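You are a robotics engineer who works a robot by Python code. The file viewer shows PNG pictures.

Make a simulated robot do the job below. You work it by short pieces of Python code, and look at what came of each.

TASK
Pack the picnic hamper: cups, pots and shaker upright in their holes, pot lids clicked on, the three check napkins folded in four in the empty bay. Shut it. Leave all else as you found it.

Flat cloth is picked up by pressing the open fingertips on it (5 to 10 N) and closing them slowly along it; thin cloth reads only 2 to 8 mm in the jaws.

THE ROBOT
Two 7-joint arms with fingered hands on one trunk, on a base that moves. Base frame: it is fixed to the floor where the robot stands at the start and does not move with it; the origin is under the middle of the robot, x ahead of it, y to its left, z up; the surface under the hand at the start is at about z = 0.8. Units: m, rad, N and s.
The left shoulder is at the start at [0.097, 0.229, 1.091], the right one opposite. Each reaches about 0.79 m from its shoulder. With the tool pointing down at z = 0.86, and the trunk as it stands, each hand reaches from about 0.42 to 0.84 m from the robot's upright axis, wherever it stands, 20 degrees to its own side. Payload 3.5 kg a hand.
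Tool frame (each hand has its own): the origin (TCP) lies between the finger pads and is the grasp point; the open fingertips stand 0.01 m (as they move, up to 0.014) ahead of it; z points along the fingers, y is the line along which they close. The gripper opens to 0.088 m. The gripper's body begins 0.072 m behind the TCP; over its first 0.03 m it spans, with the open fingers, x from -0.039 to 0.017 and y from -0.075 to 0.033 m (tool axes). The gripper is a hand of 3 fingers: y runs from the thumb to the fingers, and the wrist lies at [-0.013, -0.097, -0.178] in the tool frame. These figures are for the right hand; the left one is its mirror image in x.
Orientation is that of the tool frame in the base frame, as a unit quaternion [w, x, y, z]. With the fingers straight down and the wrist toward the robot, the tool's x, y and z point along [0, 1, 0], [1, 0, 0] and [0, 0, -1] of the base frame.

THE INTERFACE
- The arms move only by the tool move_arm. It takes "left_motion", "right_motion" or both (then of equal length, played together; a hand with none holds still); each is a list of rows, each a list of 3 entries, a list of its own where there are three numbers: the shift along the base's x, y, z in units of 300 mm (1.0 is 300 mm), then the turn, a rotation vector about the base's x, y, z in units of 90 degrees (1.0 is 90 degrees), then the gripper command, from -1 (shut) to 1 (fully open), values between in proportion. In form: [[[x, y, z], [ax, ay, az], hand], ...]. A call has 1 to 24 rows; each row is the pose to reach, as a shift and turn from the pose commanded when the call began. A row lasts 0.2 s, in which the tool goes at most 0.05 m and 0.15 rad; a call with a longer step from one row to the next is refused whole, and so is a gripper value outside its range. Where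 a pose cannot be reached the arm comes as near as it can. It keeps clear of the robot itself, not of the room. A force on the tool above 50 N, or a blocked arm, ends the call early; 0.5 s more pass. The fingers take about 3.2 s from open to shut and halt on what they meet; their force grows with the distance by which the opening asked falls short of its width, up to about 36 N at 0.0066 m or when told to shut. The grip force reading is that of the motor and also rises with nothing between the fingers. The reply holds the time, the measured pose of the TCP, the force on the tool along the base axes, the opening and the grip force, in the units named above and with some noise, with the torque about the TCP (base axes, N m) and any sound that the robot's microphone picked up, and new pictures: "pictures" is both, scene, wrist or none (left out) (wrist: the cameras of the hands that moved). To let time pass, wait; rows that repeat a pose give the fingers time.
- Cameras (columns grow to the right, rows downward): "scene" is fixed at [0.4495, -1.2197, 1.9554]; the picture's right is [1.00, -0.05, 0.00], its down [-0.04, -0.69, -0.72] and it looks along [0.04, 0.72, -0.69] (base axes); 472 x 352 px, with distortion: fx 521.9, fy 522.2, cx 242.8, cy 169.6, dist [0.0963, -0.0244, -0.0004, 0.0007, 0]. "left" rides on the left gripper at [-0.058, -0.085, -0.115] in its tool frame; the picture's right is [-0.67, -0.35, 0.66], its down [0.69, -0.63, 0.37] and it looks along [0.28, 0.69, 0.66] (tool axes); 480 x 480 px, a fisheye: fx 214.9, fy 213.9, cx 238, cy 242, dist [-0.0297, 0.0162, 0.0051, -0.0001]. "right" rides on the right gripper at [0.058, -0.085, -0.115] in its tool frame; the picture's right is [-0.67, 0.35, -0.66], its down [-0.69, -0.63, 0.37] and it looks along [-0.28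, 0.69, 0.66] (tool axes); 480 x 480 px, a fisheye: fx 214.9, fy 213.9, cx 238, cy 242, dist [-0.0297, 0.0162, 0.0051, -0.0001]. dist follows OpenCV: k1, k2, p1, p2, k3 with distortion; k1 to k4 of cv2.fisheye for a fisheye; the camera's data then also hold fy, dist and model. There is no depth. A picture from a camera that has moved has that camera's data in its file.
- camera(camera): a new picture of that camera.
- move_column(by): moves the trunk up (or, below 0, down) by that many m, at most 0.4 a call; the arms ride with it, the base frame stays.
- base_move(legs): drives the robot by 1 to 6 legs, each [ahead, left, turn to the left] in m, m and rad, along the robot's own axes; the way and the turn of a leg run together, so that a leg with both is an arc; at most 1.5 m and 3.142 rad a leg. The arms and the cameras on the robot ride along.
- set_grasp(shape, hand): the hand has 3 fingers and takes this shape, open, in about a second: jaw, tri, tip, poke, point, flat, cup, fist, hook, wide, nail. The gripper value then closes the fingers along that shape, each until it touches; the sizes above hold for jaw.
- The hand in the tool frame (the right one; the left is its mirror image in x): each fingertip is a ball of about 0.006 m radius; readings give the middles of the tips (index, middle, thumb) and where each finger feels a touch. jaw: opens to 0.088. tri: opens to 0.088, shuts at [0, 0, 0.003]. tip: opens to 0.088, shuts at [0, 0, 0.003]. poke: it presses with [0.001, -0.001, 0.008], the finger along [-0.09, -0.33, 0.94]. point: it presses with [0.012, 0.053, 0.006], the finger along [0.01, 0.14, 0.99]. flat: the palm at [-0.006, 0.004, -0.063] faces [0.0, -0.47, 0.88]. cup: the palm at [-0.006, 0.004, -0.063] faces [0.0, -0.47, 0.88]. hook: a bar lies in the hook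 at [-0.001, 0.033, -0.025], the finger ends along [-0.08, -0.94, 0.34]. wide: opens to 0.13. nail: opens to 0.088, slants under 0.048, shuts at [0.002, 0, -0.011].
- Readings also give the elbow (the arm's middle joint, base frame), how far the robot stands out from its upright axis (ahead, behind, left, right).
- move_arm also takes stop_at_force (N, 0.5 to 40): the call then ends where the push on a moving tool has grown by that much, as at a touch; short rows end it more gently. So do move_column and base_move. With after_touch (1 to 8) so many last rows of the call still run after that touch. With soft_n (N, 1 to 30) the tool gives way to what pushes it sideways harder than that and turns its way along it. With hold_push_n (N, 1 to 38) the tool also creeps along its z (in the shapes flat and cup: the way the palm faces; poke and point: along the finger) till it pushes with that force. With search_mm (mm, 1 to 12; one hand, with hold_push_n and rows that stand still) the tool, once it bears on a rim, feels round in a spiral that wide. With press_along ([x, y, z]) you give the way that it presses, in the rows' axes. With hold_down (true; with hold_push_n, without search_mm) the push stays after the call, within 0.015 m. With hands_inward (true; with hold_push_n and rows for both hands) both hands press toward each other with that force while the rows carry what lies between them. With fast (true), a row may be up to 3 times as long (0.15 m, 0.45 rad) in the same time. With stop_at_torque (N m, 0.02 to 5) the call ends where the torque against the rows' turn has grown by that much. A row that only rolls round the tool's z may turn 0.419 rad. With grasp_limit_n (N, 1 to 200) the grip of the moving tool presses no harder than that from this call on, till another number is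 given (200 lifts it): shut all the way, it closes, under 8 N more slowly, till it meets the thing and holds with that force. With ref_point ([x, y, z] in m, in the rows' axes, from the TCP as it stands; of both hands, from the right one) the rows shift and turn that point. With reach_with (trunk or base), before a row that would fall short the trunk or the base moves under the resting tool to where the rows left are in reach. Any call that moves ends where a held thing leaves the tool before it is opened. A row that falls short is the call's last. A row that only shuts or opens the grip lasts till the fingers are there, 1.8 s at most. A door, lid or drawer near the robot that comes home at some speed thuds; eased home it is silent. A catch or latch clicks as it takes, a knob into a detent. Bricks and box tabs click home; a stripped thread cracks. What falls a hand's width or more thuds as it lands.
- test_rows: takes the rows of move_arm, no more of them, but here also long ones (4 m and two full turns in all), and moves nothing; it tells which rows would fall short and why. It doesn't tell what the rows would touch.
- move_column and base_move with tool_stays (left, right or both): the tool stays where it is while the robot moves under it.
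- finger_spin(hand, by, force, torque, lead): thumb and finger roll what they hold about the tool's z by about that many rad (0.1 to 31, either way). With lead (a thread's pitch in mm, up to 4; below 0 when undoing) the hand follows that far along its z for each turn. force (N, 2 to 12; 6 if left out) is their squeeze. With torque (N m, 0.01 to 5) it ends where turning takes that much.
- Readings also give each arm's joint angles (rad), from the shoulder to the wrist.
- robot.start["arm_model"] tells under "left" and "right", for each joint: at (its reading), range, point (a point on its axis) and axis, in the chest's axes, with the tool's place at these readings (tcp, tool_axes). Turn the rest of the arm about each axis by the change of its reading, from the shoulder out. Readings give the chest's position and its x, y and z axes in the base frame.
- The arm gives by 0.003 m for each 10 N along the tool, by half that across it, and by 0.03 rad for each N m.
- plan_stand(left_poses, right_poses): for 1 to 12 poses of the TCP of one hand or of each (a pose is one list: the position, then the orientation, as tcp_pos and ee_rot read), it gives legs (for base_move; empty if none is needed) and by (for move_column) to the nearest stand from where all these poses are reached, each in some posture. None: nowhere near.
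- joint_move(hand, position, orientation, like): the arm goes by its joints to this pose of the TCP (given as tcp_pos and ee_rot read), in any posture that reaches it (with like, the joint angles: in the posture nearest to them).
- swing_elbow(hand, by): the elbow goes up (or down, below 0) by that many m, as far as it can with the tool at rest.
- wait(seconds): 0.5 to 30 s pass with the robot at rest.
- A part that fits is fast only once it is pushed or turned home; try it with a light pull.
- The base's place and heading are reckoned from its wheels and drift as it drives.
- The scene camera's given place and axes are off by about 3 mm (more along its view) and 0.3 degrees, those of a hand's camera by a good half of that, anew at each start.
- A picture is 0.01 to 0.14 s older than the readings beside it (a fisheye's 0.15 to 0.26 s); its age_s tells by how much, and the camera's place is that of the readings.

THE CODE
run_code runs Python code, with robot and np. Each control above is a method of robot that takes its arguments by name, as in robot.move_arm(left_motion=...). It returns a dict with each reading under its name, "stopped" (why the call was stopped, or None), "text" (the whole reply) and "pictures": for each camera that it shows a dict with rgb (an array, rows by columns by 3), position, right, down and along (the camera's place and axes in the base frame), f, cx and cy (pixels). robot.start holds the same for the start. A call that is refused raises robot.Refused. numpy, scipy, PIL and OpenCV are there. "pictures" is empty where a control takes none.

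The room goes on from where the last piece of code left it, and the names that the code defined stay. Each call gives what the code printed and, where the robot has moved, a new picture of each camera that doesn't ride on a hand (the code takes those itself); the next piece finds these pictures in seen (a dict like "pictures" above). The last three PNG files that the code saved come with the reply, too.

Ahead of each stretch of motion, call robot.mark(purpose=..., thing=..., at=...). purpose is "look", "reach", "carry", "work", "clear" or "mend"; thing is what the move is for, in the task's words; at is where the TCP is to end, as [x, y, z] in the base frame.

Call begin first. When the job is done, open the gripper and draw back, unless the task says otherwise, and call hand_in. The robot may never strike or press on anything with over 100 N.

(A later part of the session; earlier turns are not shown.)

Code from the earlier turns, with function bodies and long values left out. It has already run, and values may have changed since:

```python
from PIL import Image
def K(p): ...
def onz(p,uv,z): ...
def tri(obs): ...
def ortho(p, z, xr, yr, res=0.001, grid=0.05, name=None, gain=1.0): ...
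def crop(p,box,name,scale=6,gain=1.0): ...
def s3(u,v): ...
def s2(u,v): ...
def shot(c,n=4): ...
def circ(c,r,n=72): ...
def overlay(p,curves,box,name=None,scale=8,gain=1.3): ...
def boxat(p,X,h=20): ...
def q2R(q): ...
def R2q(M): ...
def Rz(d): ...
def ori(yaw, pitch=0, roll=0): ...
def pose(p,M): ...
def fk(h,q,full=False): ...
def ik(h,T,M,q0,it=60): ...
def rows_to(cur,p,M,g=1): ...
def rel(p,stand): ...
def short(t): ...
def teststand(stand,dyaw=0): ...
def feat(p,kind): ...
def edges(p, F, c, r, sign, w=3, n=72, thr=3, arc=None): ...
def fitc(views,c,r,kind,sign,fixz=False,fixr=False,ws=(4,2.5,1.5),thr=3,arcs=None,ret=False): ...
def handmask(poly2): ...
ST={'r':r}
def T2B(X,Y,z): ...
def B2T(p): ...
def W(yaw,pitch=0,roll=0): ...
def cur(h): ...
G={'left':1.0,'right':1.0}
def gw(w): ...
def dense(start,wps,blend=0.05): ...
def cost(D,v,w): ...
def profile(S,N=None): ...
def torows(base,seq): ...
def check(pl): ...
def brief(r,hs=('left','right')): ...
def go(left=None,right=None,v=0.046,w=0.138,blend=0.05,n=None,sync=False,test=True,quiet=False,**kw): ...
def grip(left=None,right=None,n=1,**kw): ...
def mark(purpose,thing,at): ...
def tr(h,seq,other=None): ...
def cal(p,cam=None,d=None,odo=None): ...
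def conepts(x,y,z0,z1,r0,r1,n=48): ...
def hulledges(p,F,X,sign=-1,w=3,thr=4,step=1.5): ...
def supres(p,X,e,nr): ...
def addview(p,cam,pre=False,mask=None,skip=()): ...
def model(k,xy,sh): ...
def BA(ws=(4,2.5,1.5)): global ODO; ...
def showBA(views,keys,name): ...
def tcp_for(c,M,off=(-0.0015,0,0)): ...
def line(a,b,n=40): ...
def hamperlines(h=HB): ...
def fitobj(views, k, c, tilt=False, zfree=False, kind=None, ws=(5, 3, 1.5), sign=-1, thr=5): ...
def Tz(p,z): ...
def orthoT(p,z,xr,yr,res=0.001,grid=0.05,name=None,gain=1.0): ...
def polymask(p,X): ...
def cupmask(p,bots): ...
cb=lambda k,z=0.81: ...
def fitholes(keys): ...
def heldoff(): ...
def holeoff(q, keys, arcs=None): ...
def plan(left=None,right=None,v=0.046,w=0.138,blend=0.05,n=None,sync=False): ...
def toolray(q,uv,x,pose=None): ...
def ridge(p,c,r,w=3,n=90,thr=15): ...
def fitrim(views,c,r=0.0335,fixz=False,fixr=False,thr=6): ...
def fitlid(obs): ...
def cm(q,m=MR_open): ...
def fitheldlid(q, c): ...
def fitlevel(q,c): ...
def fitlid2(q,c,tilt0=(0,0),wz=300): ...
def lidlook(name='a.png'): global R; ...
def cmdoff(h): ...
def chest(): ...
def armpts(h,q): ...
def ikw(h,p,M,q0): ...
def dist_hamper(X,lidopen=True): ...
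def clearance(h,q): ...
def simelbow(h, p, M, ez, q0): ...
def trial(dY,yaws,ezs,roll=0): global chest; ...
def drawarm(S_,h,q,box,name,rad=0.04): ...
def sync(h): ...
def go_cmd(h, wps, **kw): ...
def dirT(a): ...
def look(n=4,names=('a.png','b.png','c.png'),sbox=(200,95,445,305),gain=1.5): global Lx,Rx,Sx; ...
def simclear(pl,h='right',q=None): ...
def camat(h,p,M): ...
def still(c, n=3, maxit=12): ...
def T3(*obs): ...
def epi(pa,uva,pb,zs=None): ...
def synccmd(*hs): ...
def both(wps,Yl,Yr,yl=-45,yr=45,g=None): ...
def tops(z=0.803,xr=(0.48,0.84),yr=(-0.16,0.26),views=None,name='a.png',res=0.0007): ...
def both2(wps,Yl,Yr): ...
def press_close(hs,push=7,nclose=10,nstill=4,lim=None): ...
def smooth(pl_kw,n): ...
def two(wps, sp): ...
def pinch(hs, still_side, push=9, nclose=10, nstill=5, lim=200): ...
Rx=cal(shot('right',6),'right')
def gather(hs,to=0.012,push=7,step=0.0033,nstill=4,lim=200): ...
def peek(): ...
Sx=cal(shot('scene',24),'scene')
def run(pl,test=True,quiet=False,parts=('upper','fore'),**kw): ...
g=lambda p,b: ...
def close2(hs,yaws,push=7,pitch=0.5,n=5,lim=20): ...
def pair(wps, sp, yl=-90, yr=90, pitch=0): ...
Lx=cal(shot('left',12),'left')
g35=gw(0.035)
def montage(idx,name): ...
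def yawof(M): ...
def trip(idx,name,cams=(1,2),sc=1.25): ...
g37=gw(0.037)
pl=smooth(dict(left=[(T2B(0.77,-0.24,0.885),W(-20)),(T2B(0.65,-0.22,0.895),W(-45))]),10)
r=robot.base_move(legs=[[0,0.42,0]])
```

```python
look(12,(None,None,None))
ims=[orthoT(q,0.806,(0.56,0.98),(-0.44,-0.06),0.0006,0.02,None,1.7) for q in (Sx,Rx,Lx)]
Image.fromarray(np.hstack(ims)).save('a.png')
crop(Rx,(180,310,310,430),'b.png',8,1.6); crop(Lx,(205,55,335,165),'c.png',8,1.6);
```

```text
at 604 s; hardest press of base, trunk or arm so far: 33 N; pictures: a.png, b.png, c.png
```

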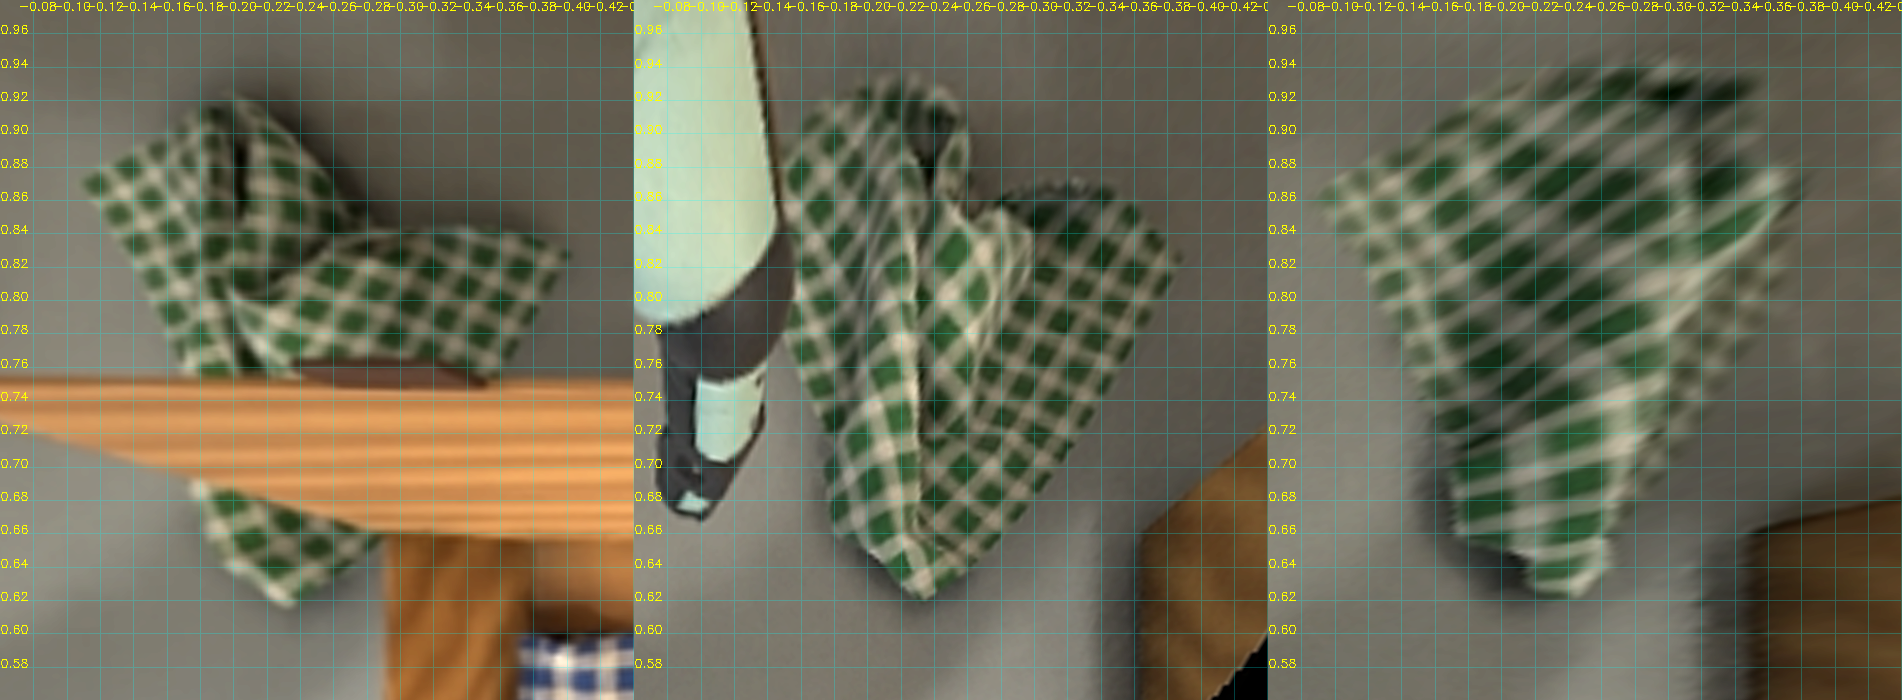

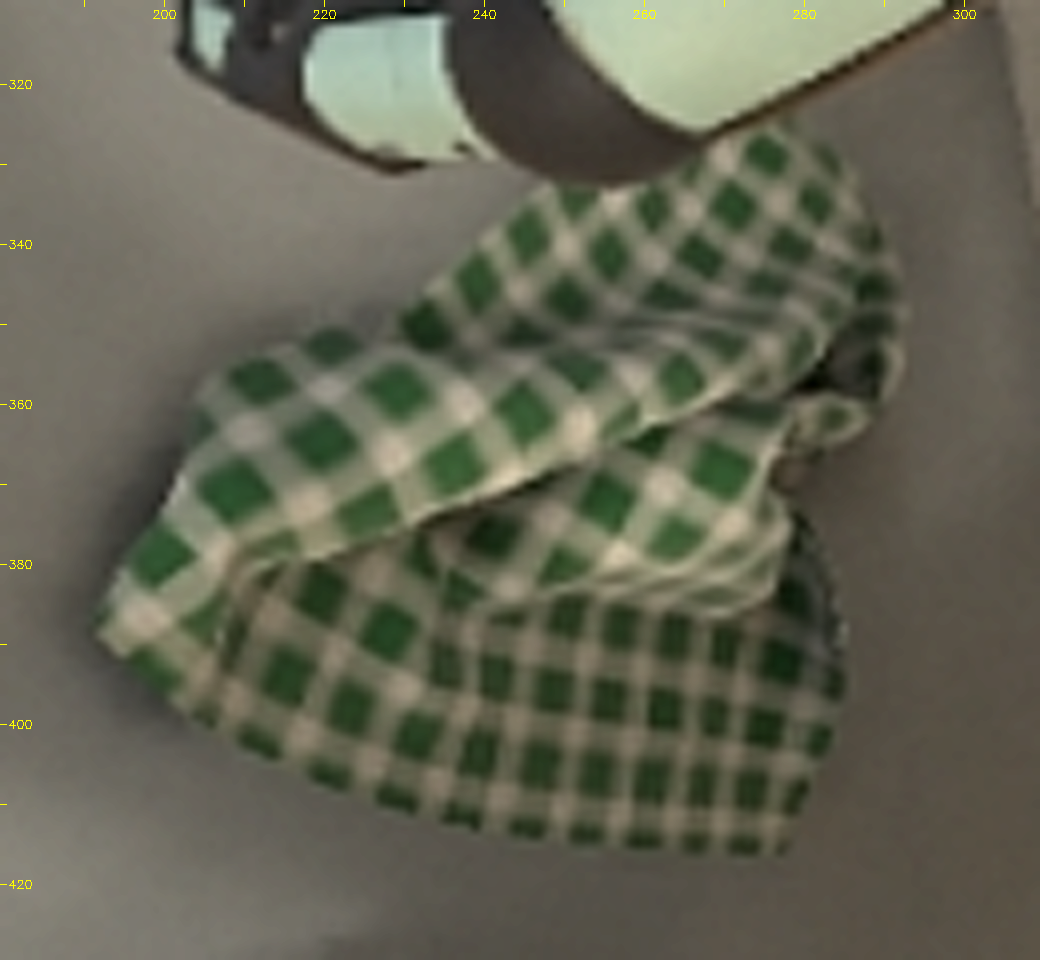

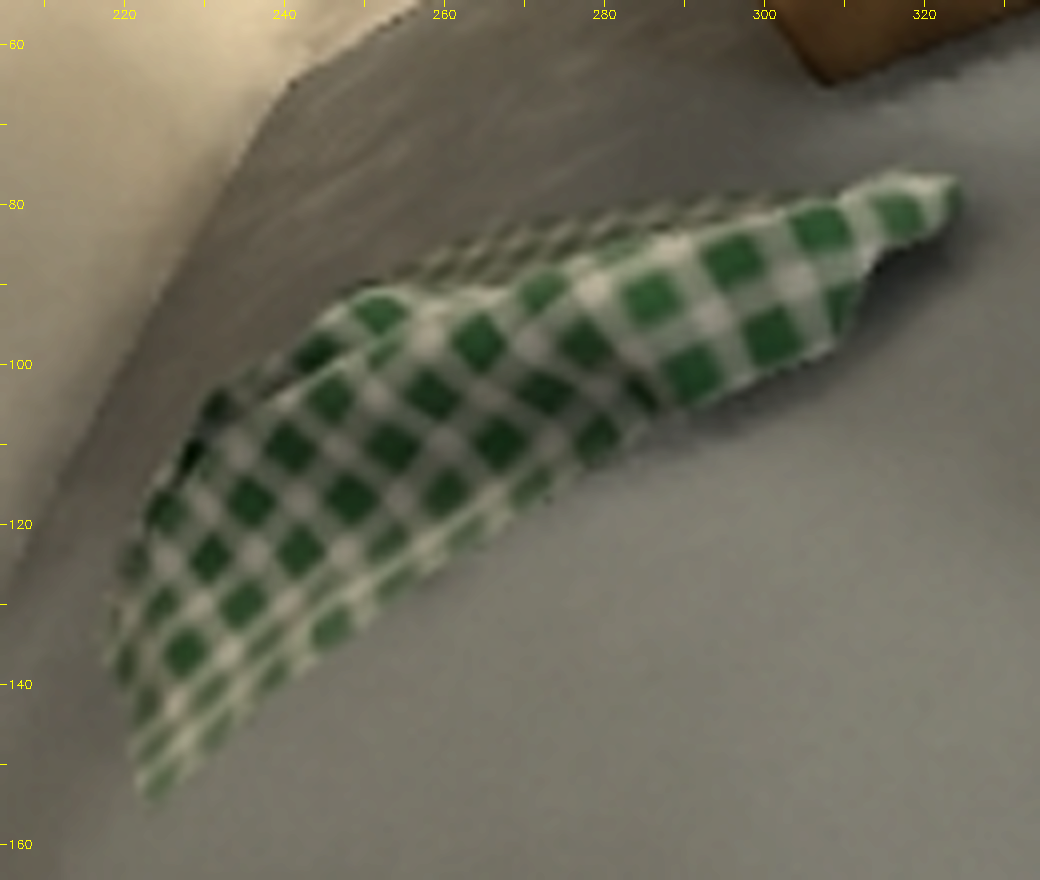

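```python
G['left']=-1
mark('mend','green napkin',T2B(0.65,-0.224,0.812))
g40=gw(0.04)
pl=smooth(dict(left=[(T2B(0.65,-0.1,0.90),W(-68,1),g40),(T2B(0.648,-0.218,0.865),W(-75,1.5),g40)],
               right=[(T2B(0.50,-0.30,1.09),W(40),g35)]),14)
print(len(pl['left']),check(pl),simclear(pl,'left'),simclear(pl,'right'))
r=run(pl,grasp_limit_n=200)
look(8,(None,None,None)); crop(Lx,(160,190,380,410),'b.png',5,1.6); crop(Rx,(120,200,340,420),'c.png',5,1.6)
ims=[orthoT(q,0.808,(0.58,0.74),(-0.31,-0.14),0.0003,0.01,None,1.7) for q in (Sx,Rx,Lx)]
Image.fromarray(np.hstack(ims)).save('a.png')
```

```text
16 [] ((0.085, 'fing'), array([ 1.86, -0.1 , -1.22,  0.63,  1.91, -1.05, -0.  ])) ((0.155, 'fing'), array([ 1.76,  2.2 , -1.06,  2.1 ,  2.7 , -1.45,  0.15]))
t=608.4 stopped=None
 left p=[ 0.6105 -0.3095  0.8651] T=[ 0.6492 -0.217   0.8651] F=[ 0.6 -0.3  1.1] w=0.0378 gf=0.0 elbowT=[0.48 0.13 1.06] q=[ 1.88 -0.06 -1.29  0.69  1.97 -1.    0.01]
 right p=[ 0.451  -0.3676  1.0901] T=[ 0.4999 -0.2978  1.0901] F=[0.  0.8 0.5] w=0.0347 gf=0.1 elbowT=[ 0.18 -0.47  1.18] q=[ 1.77  2.2  -1.05  2.12  2.7  -1.45  0.18]
  left joints allow a turn about the tool's z of: [0.0, -0.349]
  right joints allow a turn about the tool's z of: [1.222, -0.349]
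  hardest press of base, trunk or arm so far: 33 N
  stops so far: 1
at 608 s; hardest press of base, trunk or arm so far: 33 N; pictures: scene, b.png, c.png, a.png
```

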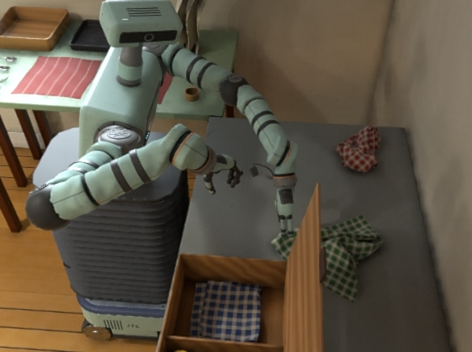

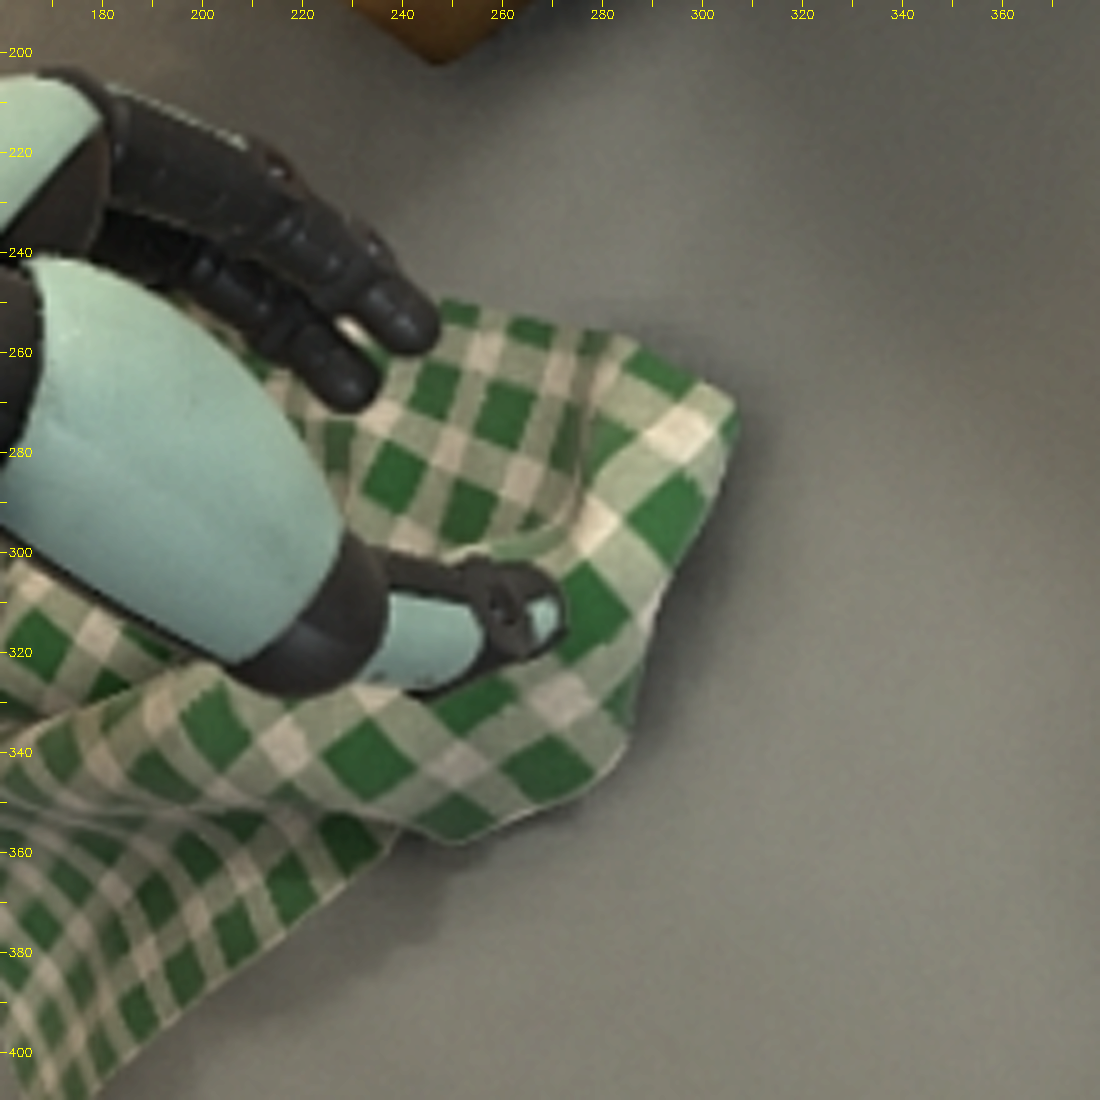

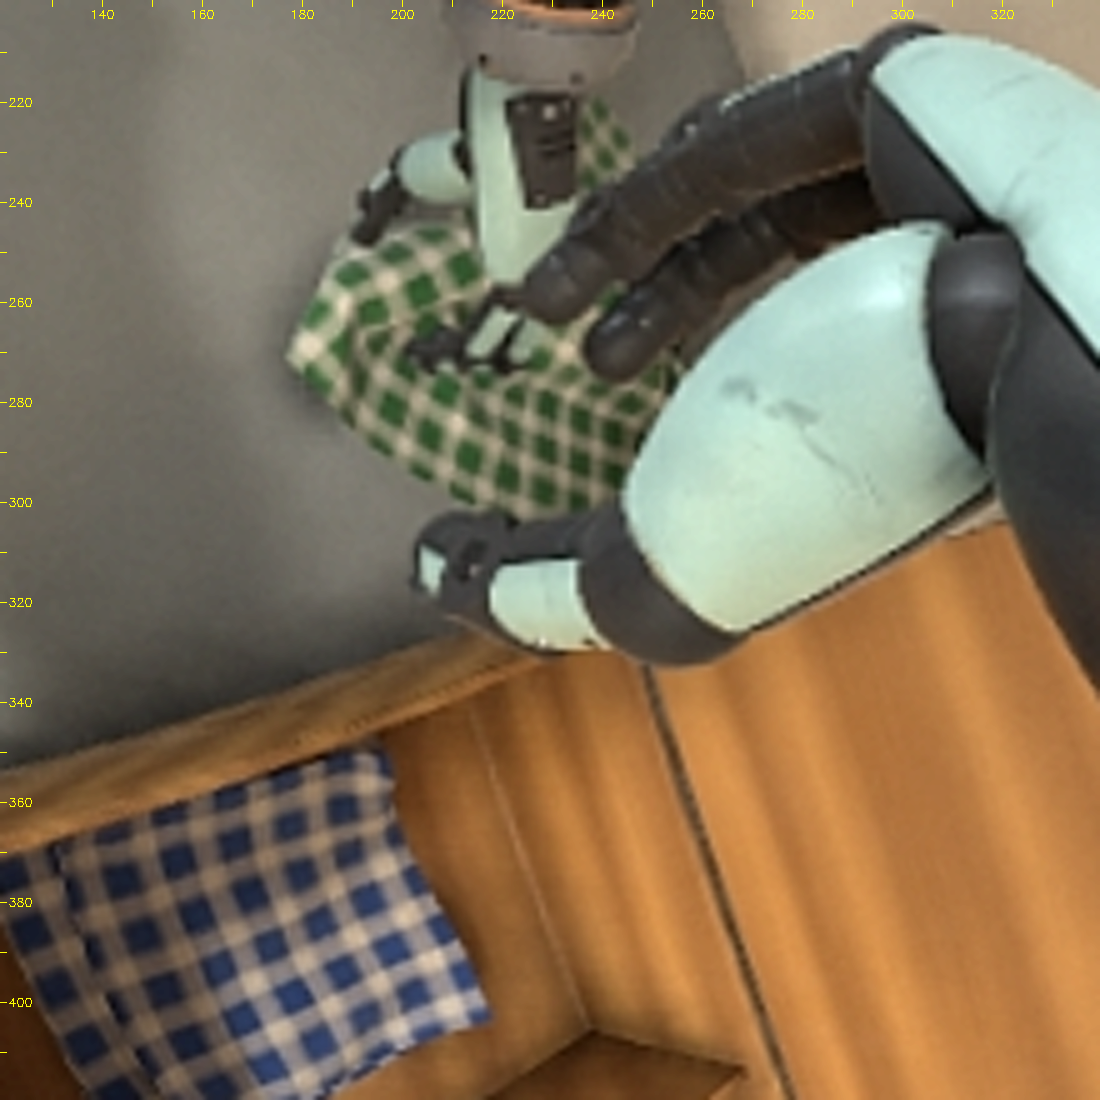

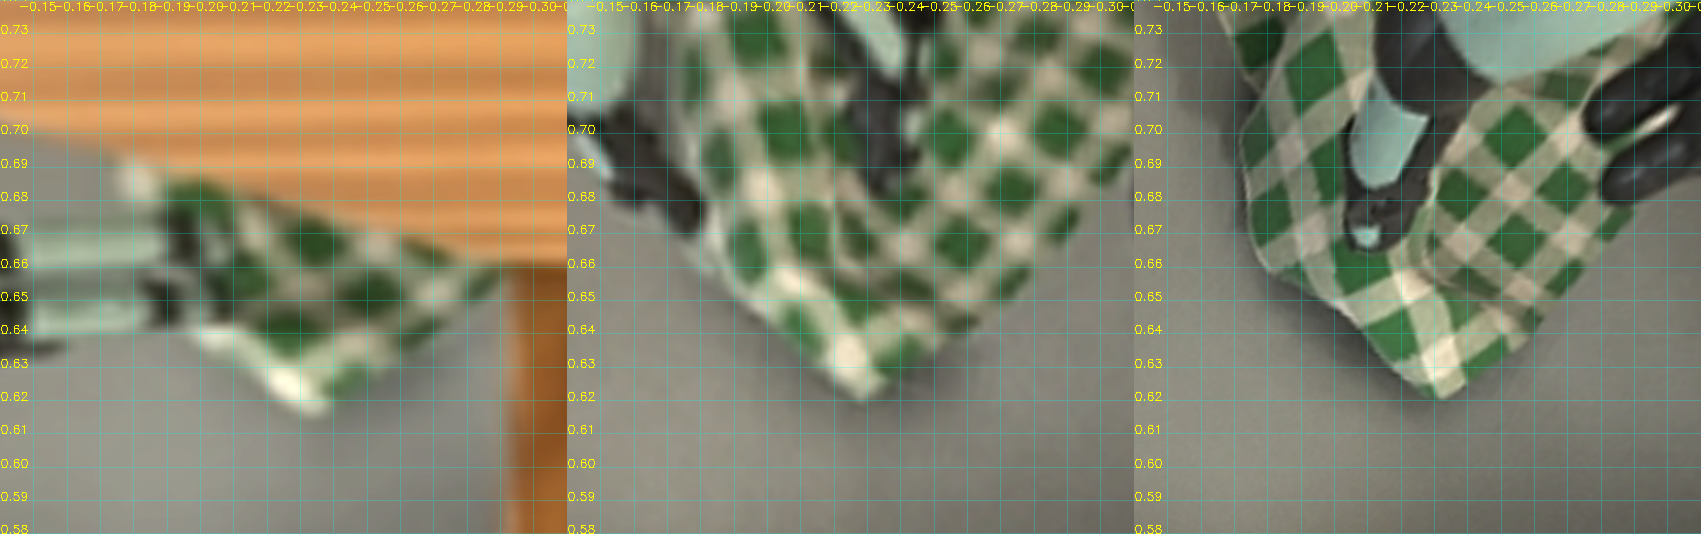

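```python
P=T2B(0.65,-0.222,0.814)
print(tr('left',[(P+[0,0,0.02],W(-72,1.5)),(P,W(-72,1.5)),(P-[0,0,0.008],W(-72,1.5))]))
q=np.array(ST['r']['left_joint angles'])
for k in range(3): q,e=ikw('left',P-[0,0,0.006],W(-72,1.5),q)
print(q.round(2),e)
```

```text
["left hand would fall short: row 1, 2, 3 (row 1: the arm would meet the robot's body; short by 0.02 m and 0.035 rad; the last pose is in reach with the trunk moved by -0.1 m; with reach_with the robot "]
[ 1.8  -0.19 -1.32  0.5   1.92 -0.91 -0.08] 8.466434813421915e-05
at 608 s; hardest press of base, trunk or arm so far: 33 N; pictures: scene
```

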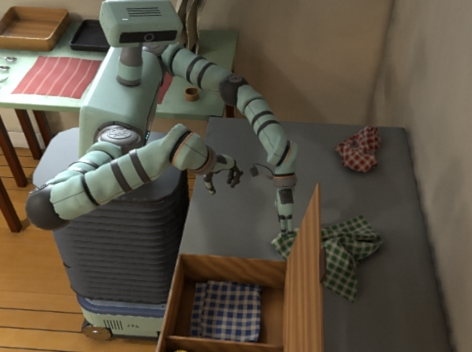

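```python
for y in (-80,-90,-100):
    t=robot.test_rows(left_motion=torows(cur('left'),[(P+[0,0,0.04],W((y-75)/2,1.5),1),(P+[0,0,0.02],W(y,1.5),1),(P,W(y,1.5),1),(P-[0,0,0.008],W(y,1.5),1)]))['text']
    print(y,[l for l in t.split('\n') if 'short' in l])
```

```text
-80 ["left hand would fall short: row 1, 2, 3, 4 (row 1: the arm would meet the robot's body; short by 0.009 m and 0.035 rad; the last pose is in reach with the trunk moved by -0.1 m; with reach_with the robot looks for a place from which the rows are in reach)"]
-90 ["left hand would fall short: row 1, 2, 3, 4 (row 1: the arm would meet the robot's body; short by 0.01 m and 0.105 rad; the last pose is in reach with the trunk moved by -0.1 m; with reach_with the robot looks for a place from which the rows are in reach)"]
-100 ["left hand would fall short: row 1, 2, 3, 4 (row 1: the arm would meet the robot's body; short by 0.01 m and 0.175 rad; no clear posture reaches the last pose from here; it does with the base 0.071 m ahead and -0.071 to the left; it does with the tool turned by [-0.175, -0.489, 0.017] rad about the base axes; with reach_with the robot looks for a place from which the rows are in reach)"]
at 608 s; hardest press of base, trunk or arm so far: 33 N; pictures: scene
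```

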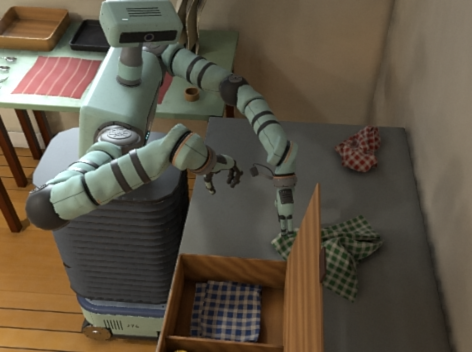

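```python
mark('mend','green napkin',T2B(0.65,-0.222,0.812))
r=robot.base_move(legs=[[0,-0.06,0]],tool_stays='left'); ST['r']=r; brief(r)
print(tr('left',[(P+[0,0,0.02],W(-72,1.5)),(P,W(-72,1.5)),(P-[0,0,0.008],W(-72,1.5))]))
look(6,(None,None,None))
ims=[orthoT(q,0.808,(0.58,0.74),(-0.31,-0.14),0.0003,0.01,None,1.7) for q in (Rx,Lx)]
Image.fromarray(np.hstack(ims)).save('a.png')
```

```text
t=610.1 stopped=None
 left p=[ 0.6094 -0.3101  0.8648] T=[ 0.6482 -0.2178  0.8648] F=[ 0.5 -0.4  0.5] w=0.0378 gf=0.1 elbowT=[0.51 0.15 1.07] q=[ 1.84  0.22 -1.38  1.1   1.9  -0.93  0.17]
 right p=[ 0.4429 -0.4287  1.0899] T=[ 0.5008 -0.3594  1.0899] F=[-0.8  1.2  0.8] w=0.0347 gf=0.1 elbowT=[ 0.18 -0.53  1.18] q=[ 1.77  2.2  -1.05  2.12  2.7  -1.45  0.18]
  hardest press of base, trunk or arm so far: 33 N
  stops so far: 1
ok
at 610 s; hardest press of base, trunk or arm so far: 33 N; pictures: scene, a.png
```

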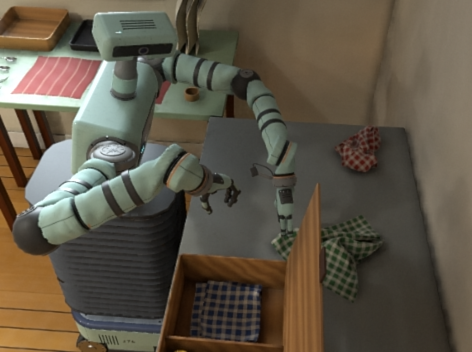

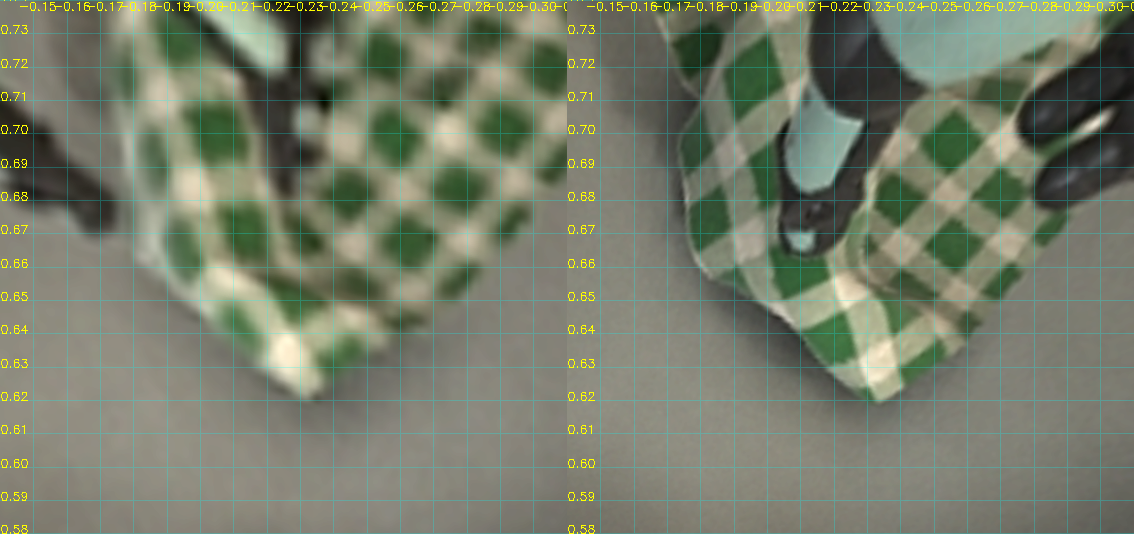

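```python
P=T2B(0.648,-0.222,0.814)
pl=smooth(dict(left=[(P,W(-72,1.5),g40)]),5); run(pl,quiet=True)
mark('work','green napkin',P)
r=press_close(('left',),push=7,nclose=10,nstill=3,lim=25)
look(4,(None,None,None)); crop(Lx,(160,190,360,390),'b.png',5,1.6);
```

```text
t=618.7 stopped=None
 left p=[ 0.6083 -0.3157  0.8094] T=[ 0.6479 -0.2235  0.8094] F=[0.9 1.8 8.5] w=0.0053 gf=25.0 elbowT=[0.51 0.14 1.04] q=[ 1.76  0.14 -1.43  1.03  1.78 -0.84  0.19]
  left_mean force: [1.18, 0.5, 6.49]
  right_mean force: [-0.51, 0.7, 0.73]
  left joints allow a turn about the tool's z of: [0.524, -0.873]
  hardest press of base, trunk or arm so far: 33 N
  stops so far: 1
left [[-0.0044, 0.0064, 0.0023], [0.009, 0.0052, 0.0012], [-0.0001, -0.0035, 0.0006]]
at 619 s; hardest press of base, trunk or arm so far: 33 N; pictures: scene, b.png
```

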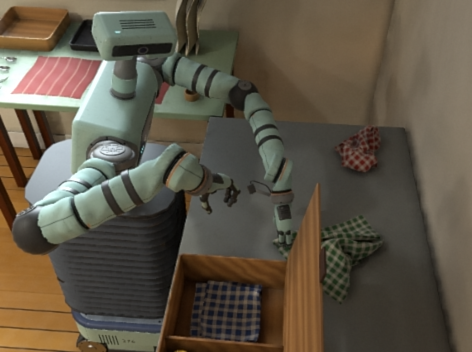

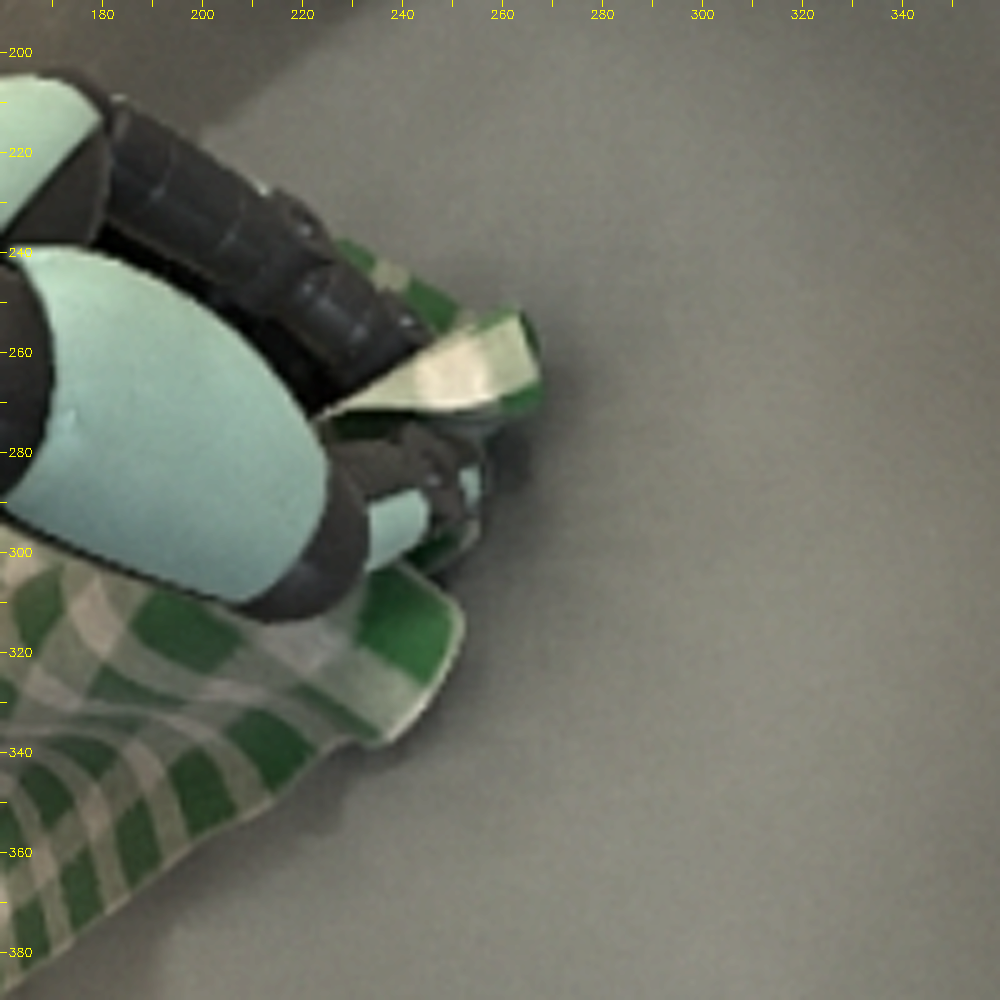

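```python
synccmd('left')
mark('carry','green napkin',T2B(0.61,0.17,0.86))
pl=smooth(dict(left=[(T2B(0.642,-0.20,0.85),W(-75)),(T2B(0.615,-0.03,0.86),W(-90)),(T2B(0.61,0.17,0.86),W(-95))],
               right=[(T2B(0.53,-0.33,1.07),W(40),g35),(T2B(0.62,-0.20,0.97),W(40),g35)]),16)
print(len(pl['left']),check(pl),simclear(pl,'left'),simclear(pl,'right'))
r=run(pl)
still('scene'); look(6,(None,'b.png','c.png'))
ims=[orthoT(q,0.805,(0.50,0.92),(-0.24,0.22),0.0007,0.04,None,1.7) for q in (Sx,Rx,Lx)]
Image.fromarray(np.hstack(ims)).save('a.png')
```

```text
16 [] ((0.082, 'fing'), array([ 1.39,  1.25, -1.14,  1.77,  2.44, -1.28, -0.65])) ((0.106, 'wrist'), array([ 1.65,  1.52, -1.16,  2.12,  1.91, -1.14,  0.69]))
t=623.0 stopped=None
 left p=[0.6284 0.0783 0.8597] T=[0.6102 0.1693 0.8597] F=[ 0.7 -1.   1.1] w=0.0035 gf=24.9 elbowT=[0.41 0.45 1.06] q=[ 1.39  1.26 -1.13  1.78  2.43 -1.28 -0.62]
 right p=[ 0.5846 -0.289   0.9694] T=[ 0.6205 -0.2005  0.9694] F=[-0.8  0.6 -0.2] w=0.0350 gf=0.0 elbowT=[ 0.38 -0.5   1.14] q=[ 1.62  1.52 -1.12  2.13  1.91 -1.15  0.7 ]
  left joints allow a turn about the tool's z of: [0.873, -2.443]
  right joints allow a turn about the tool's z of: [2.269, -1.396]
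  hardest press of base, trunk or arm so far: 33 N
  stops so far: 1
at 623 s; hardest press of base, trunk or arm so far: 33 N; pictures: scene, b.png, c.png, a.png
```

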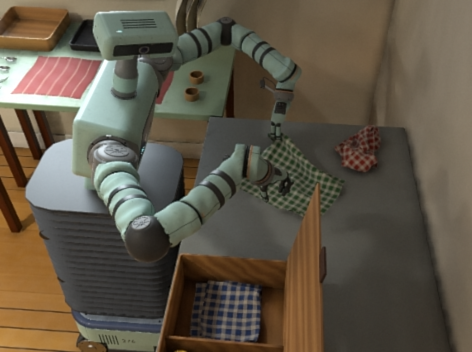

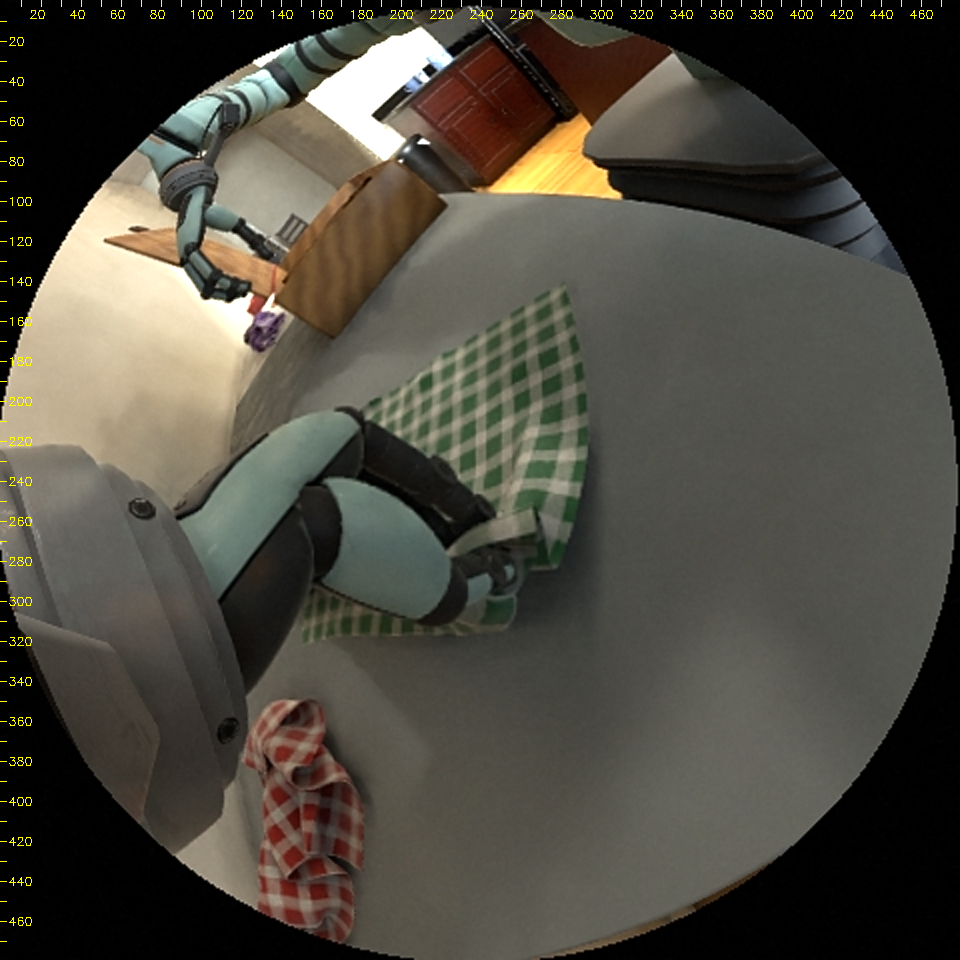

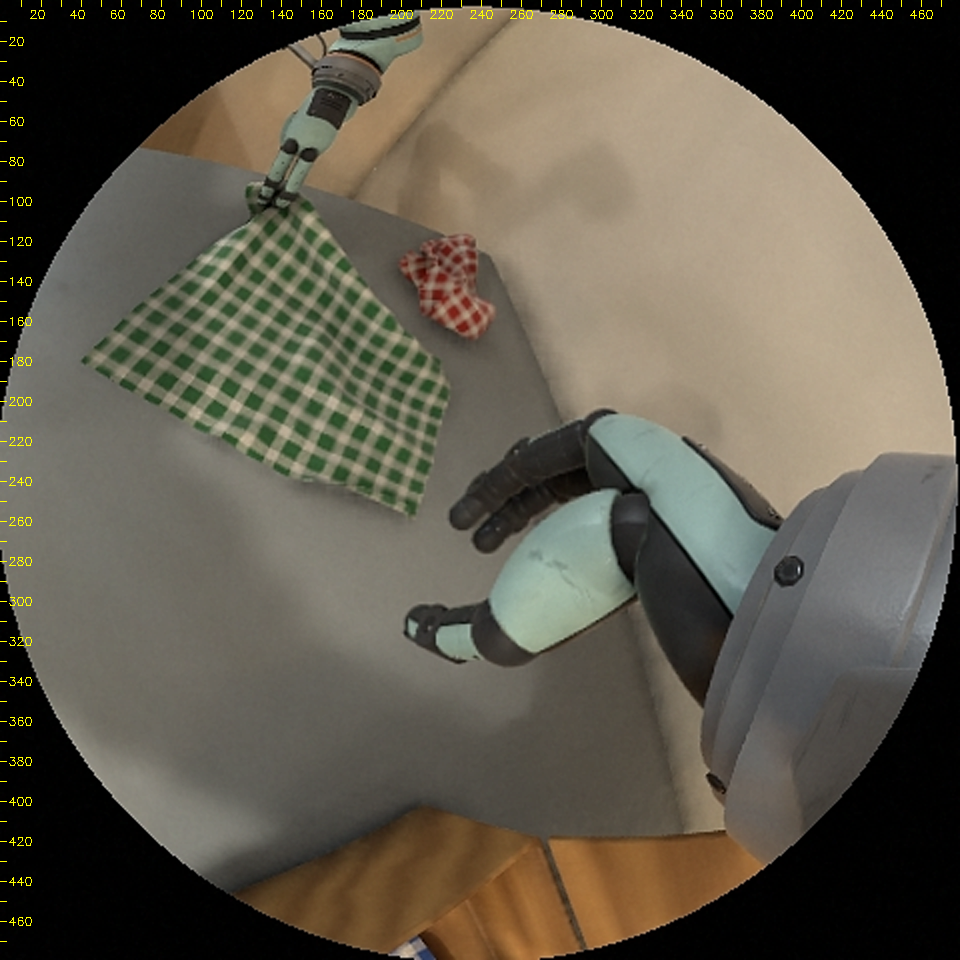

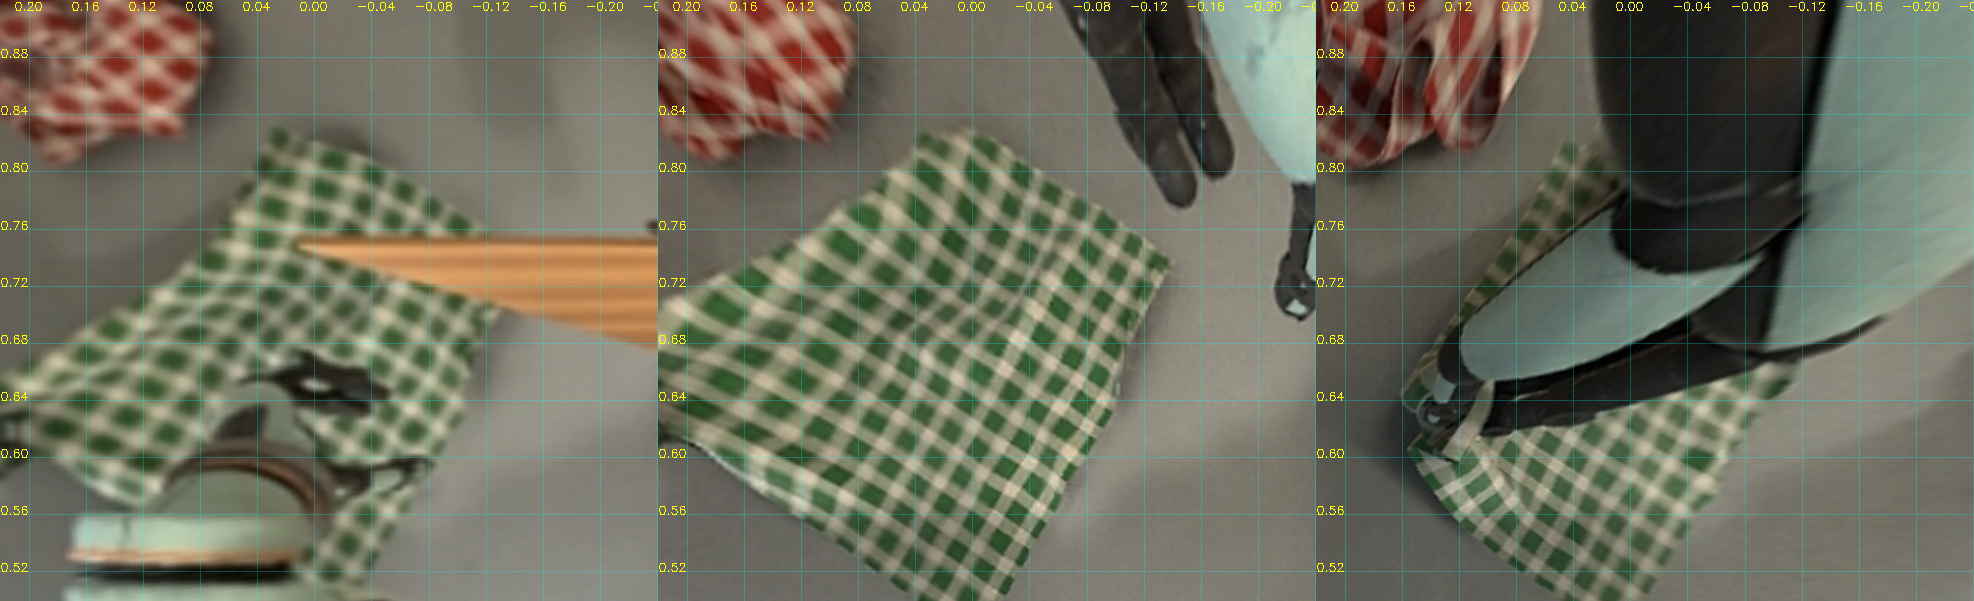

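```python
look(12,(None,None,None))
orthoT(Rx,0.805,(0.44,0.88),(-0.18,0.24),0.0004,0.04,'a.png',1.6)
crop(Rx,(30,80,240,270),'b.png',6,1.6); crop(Lx,(140,130,310,335),'c.png',6,1.6);
```

```text
at 623 s; hardest press of base, trunk or arm so far: 33 N; pictures: a.png, b.png, c.png
```

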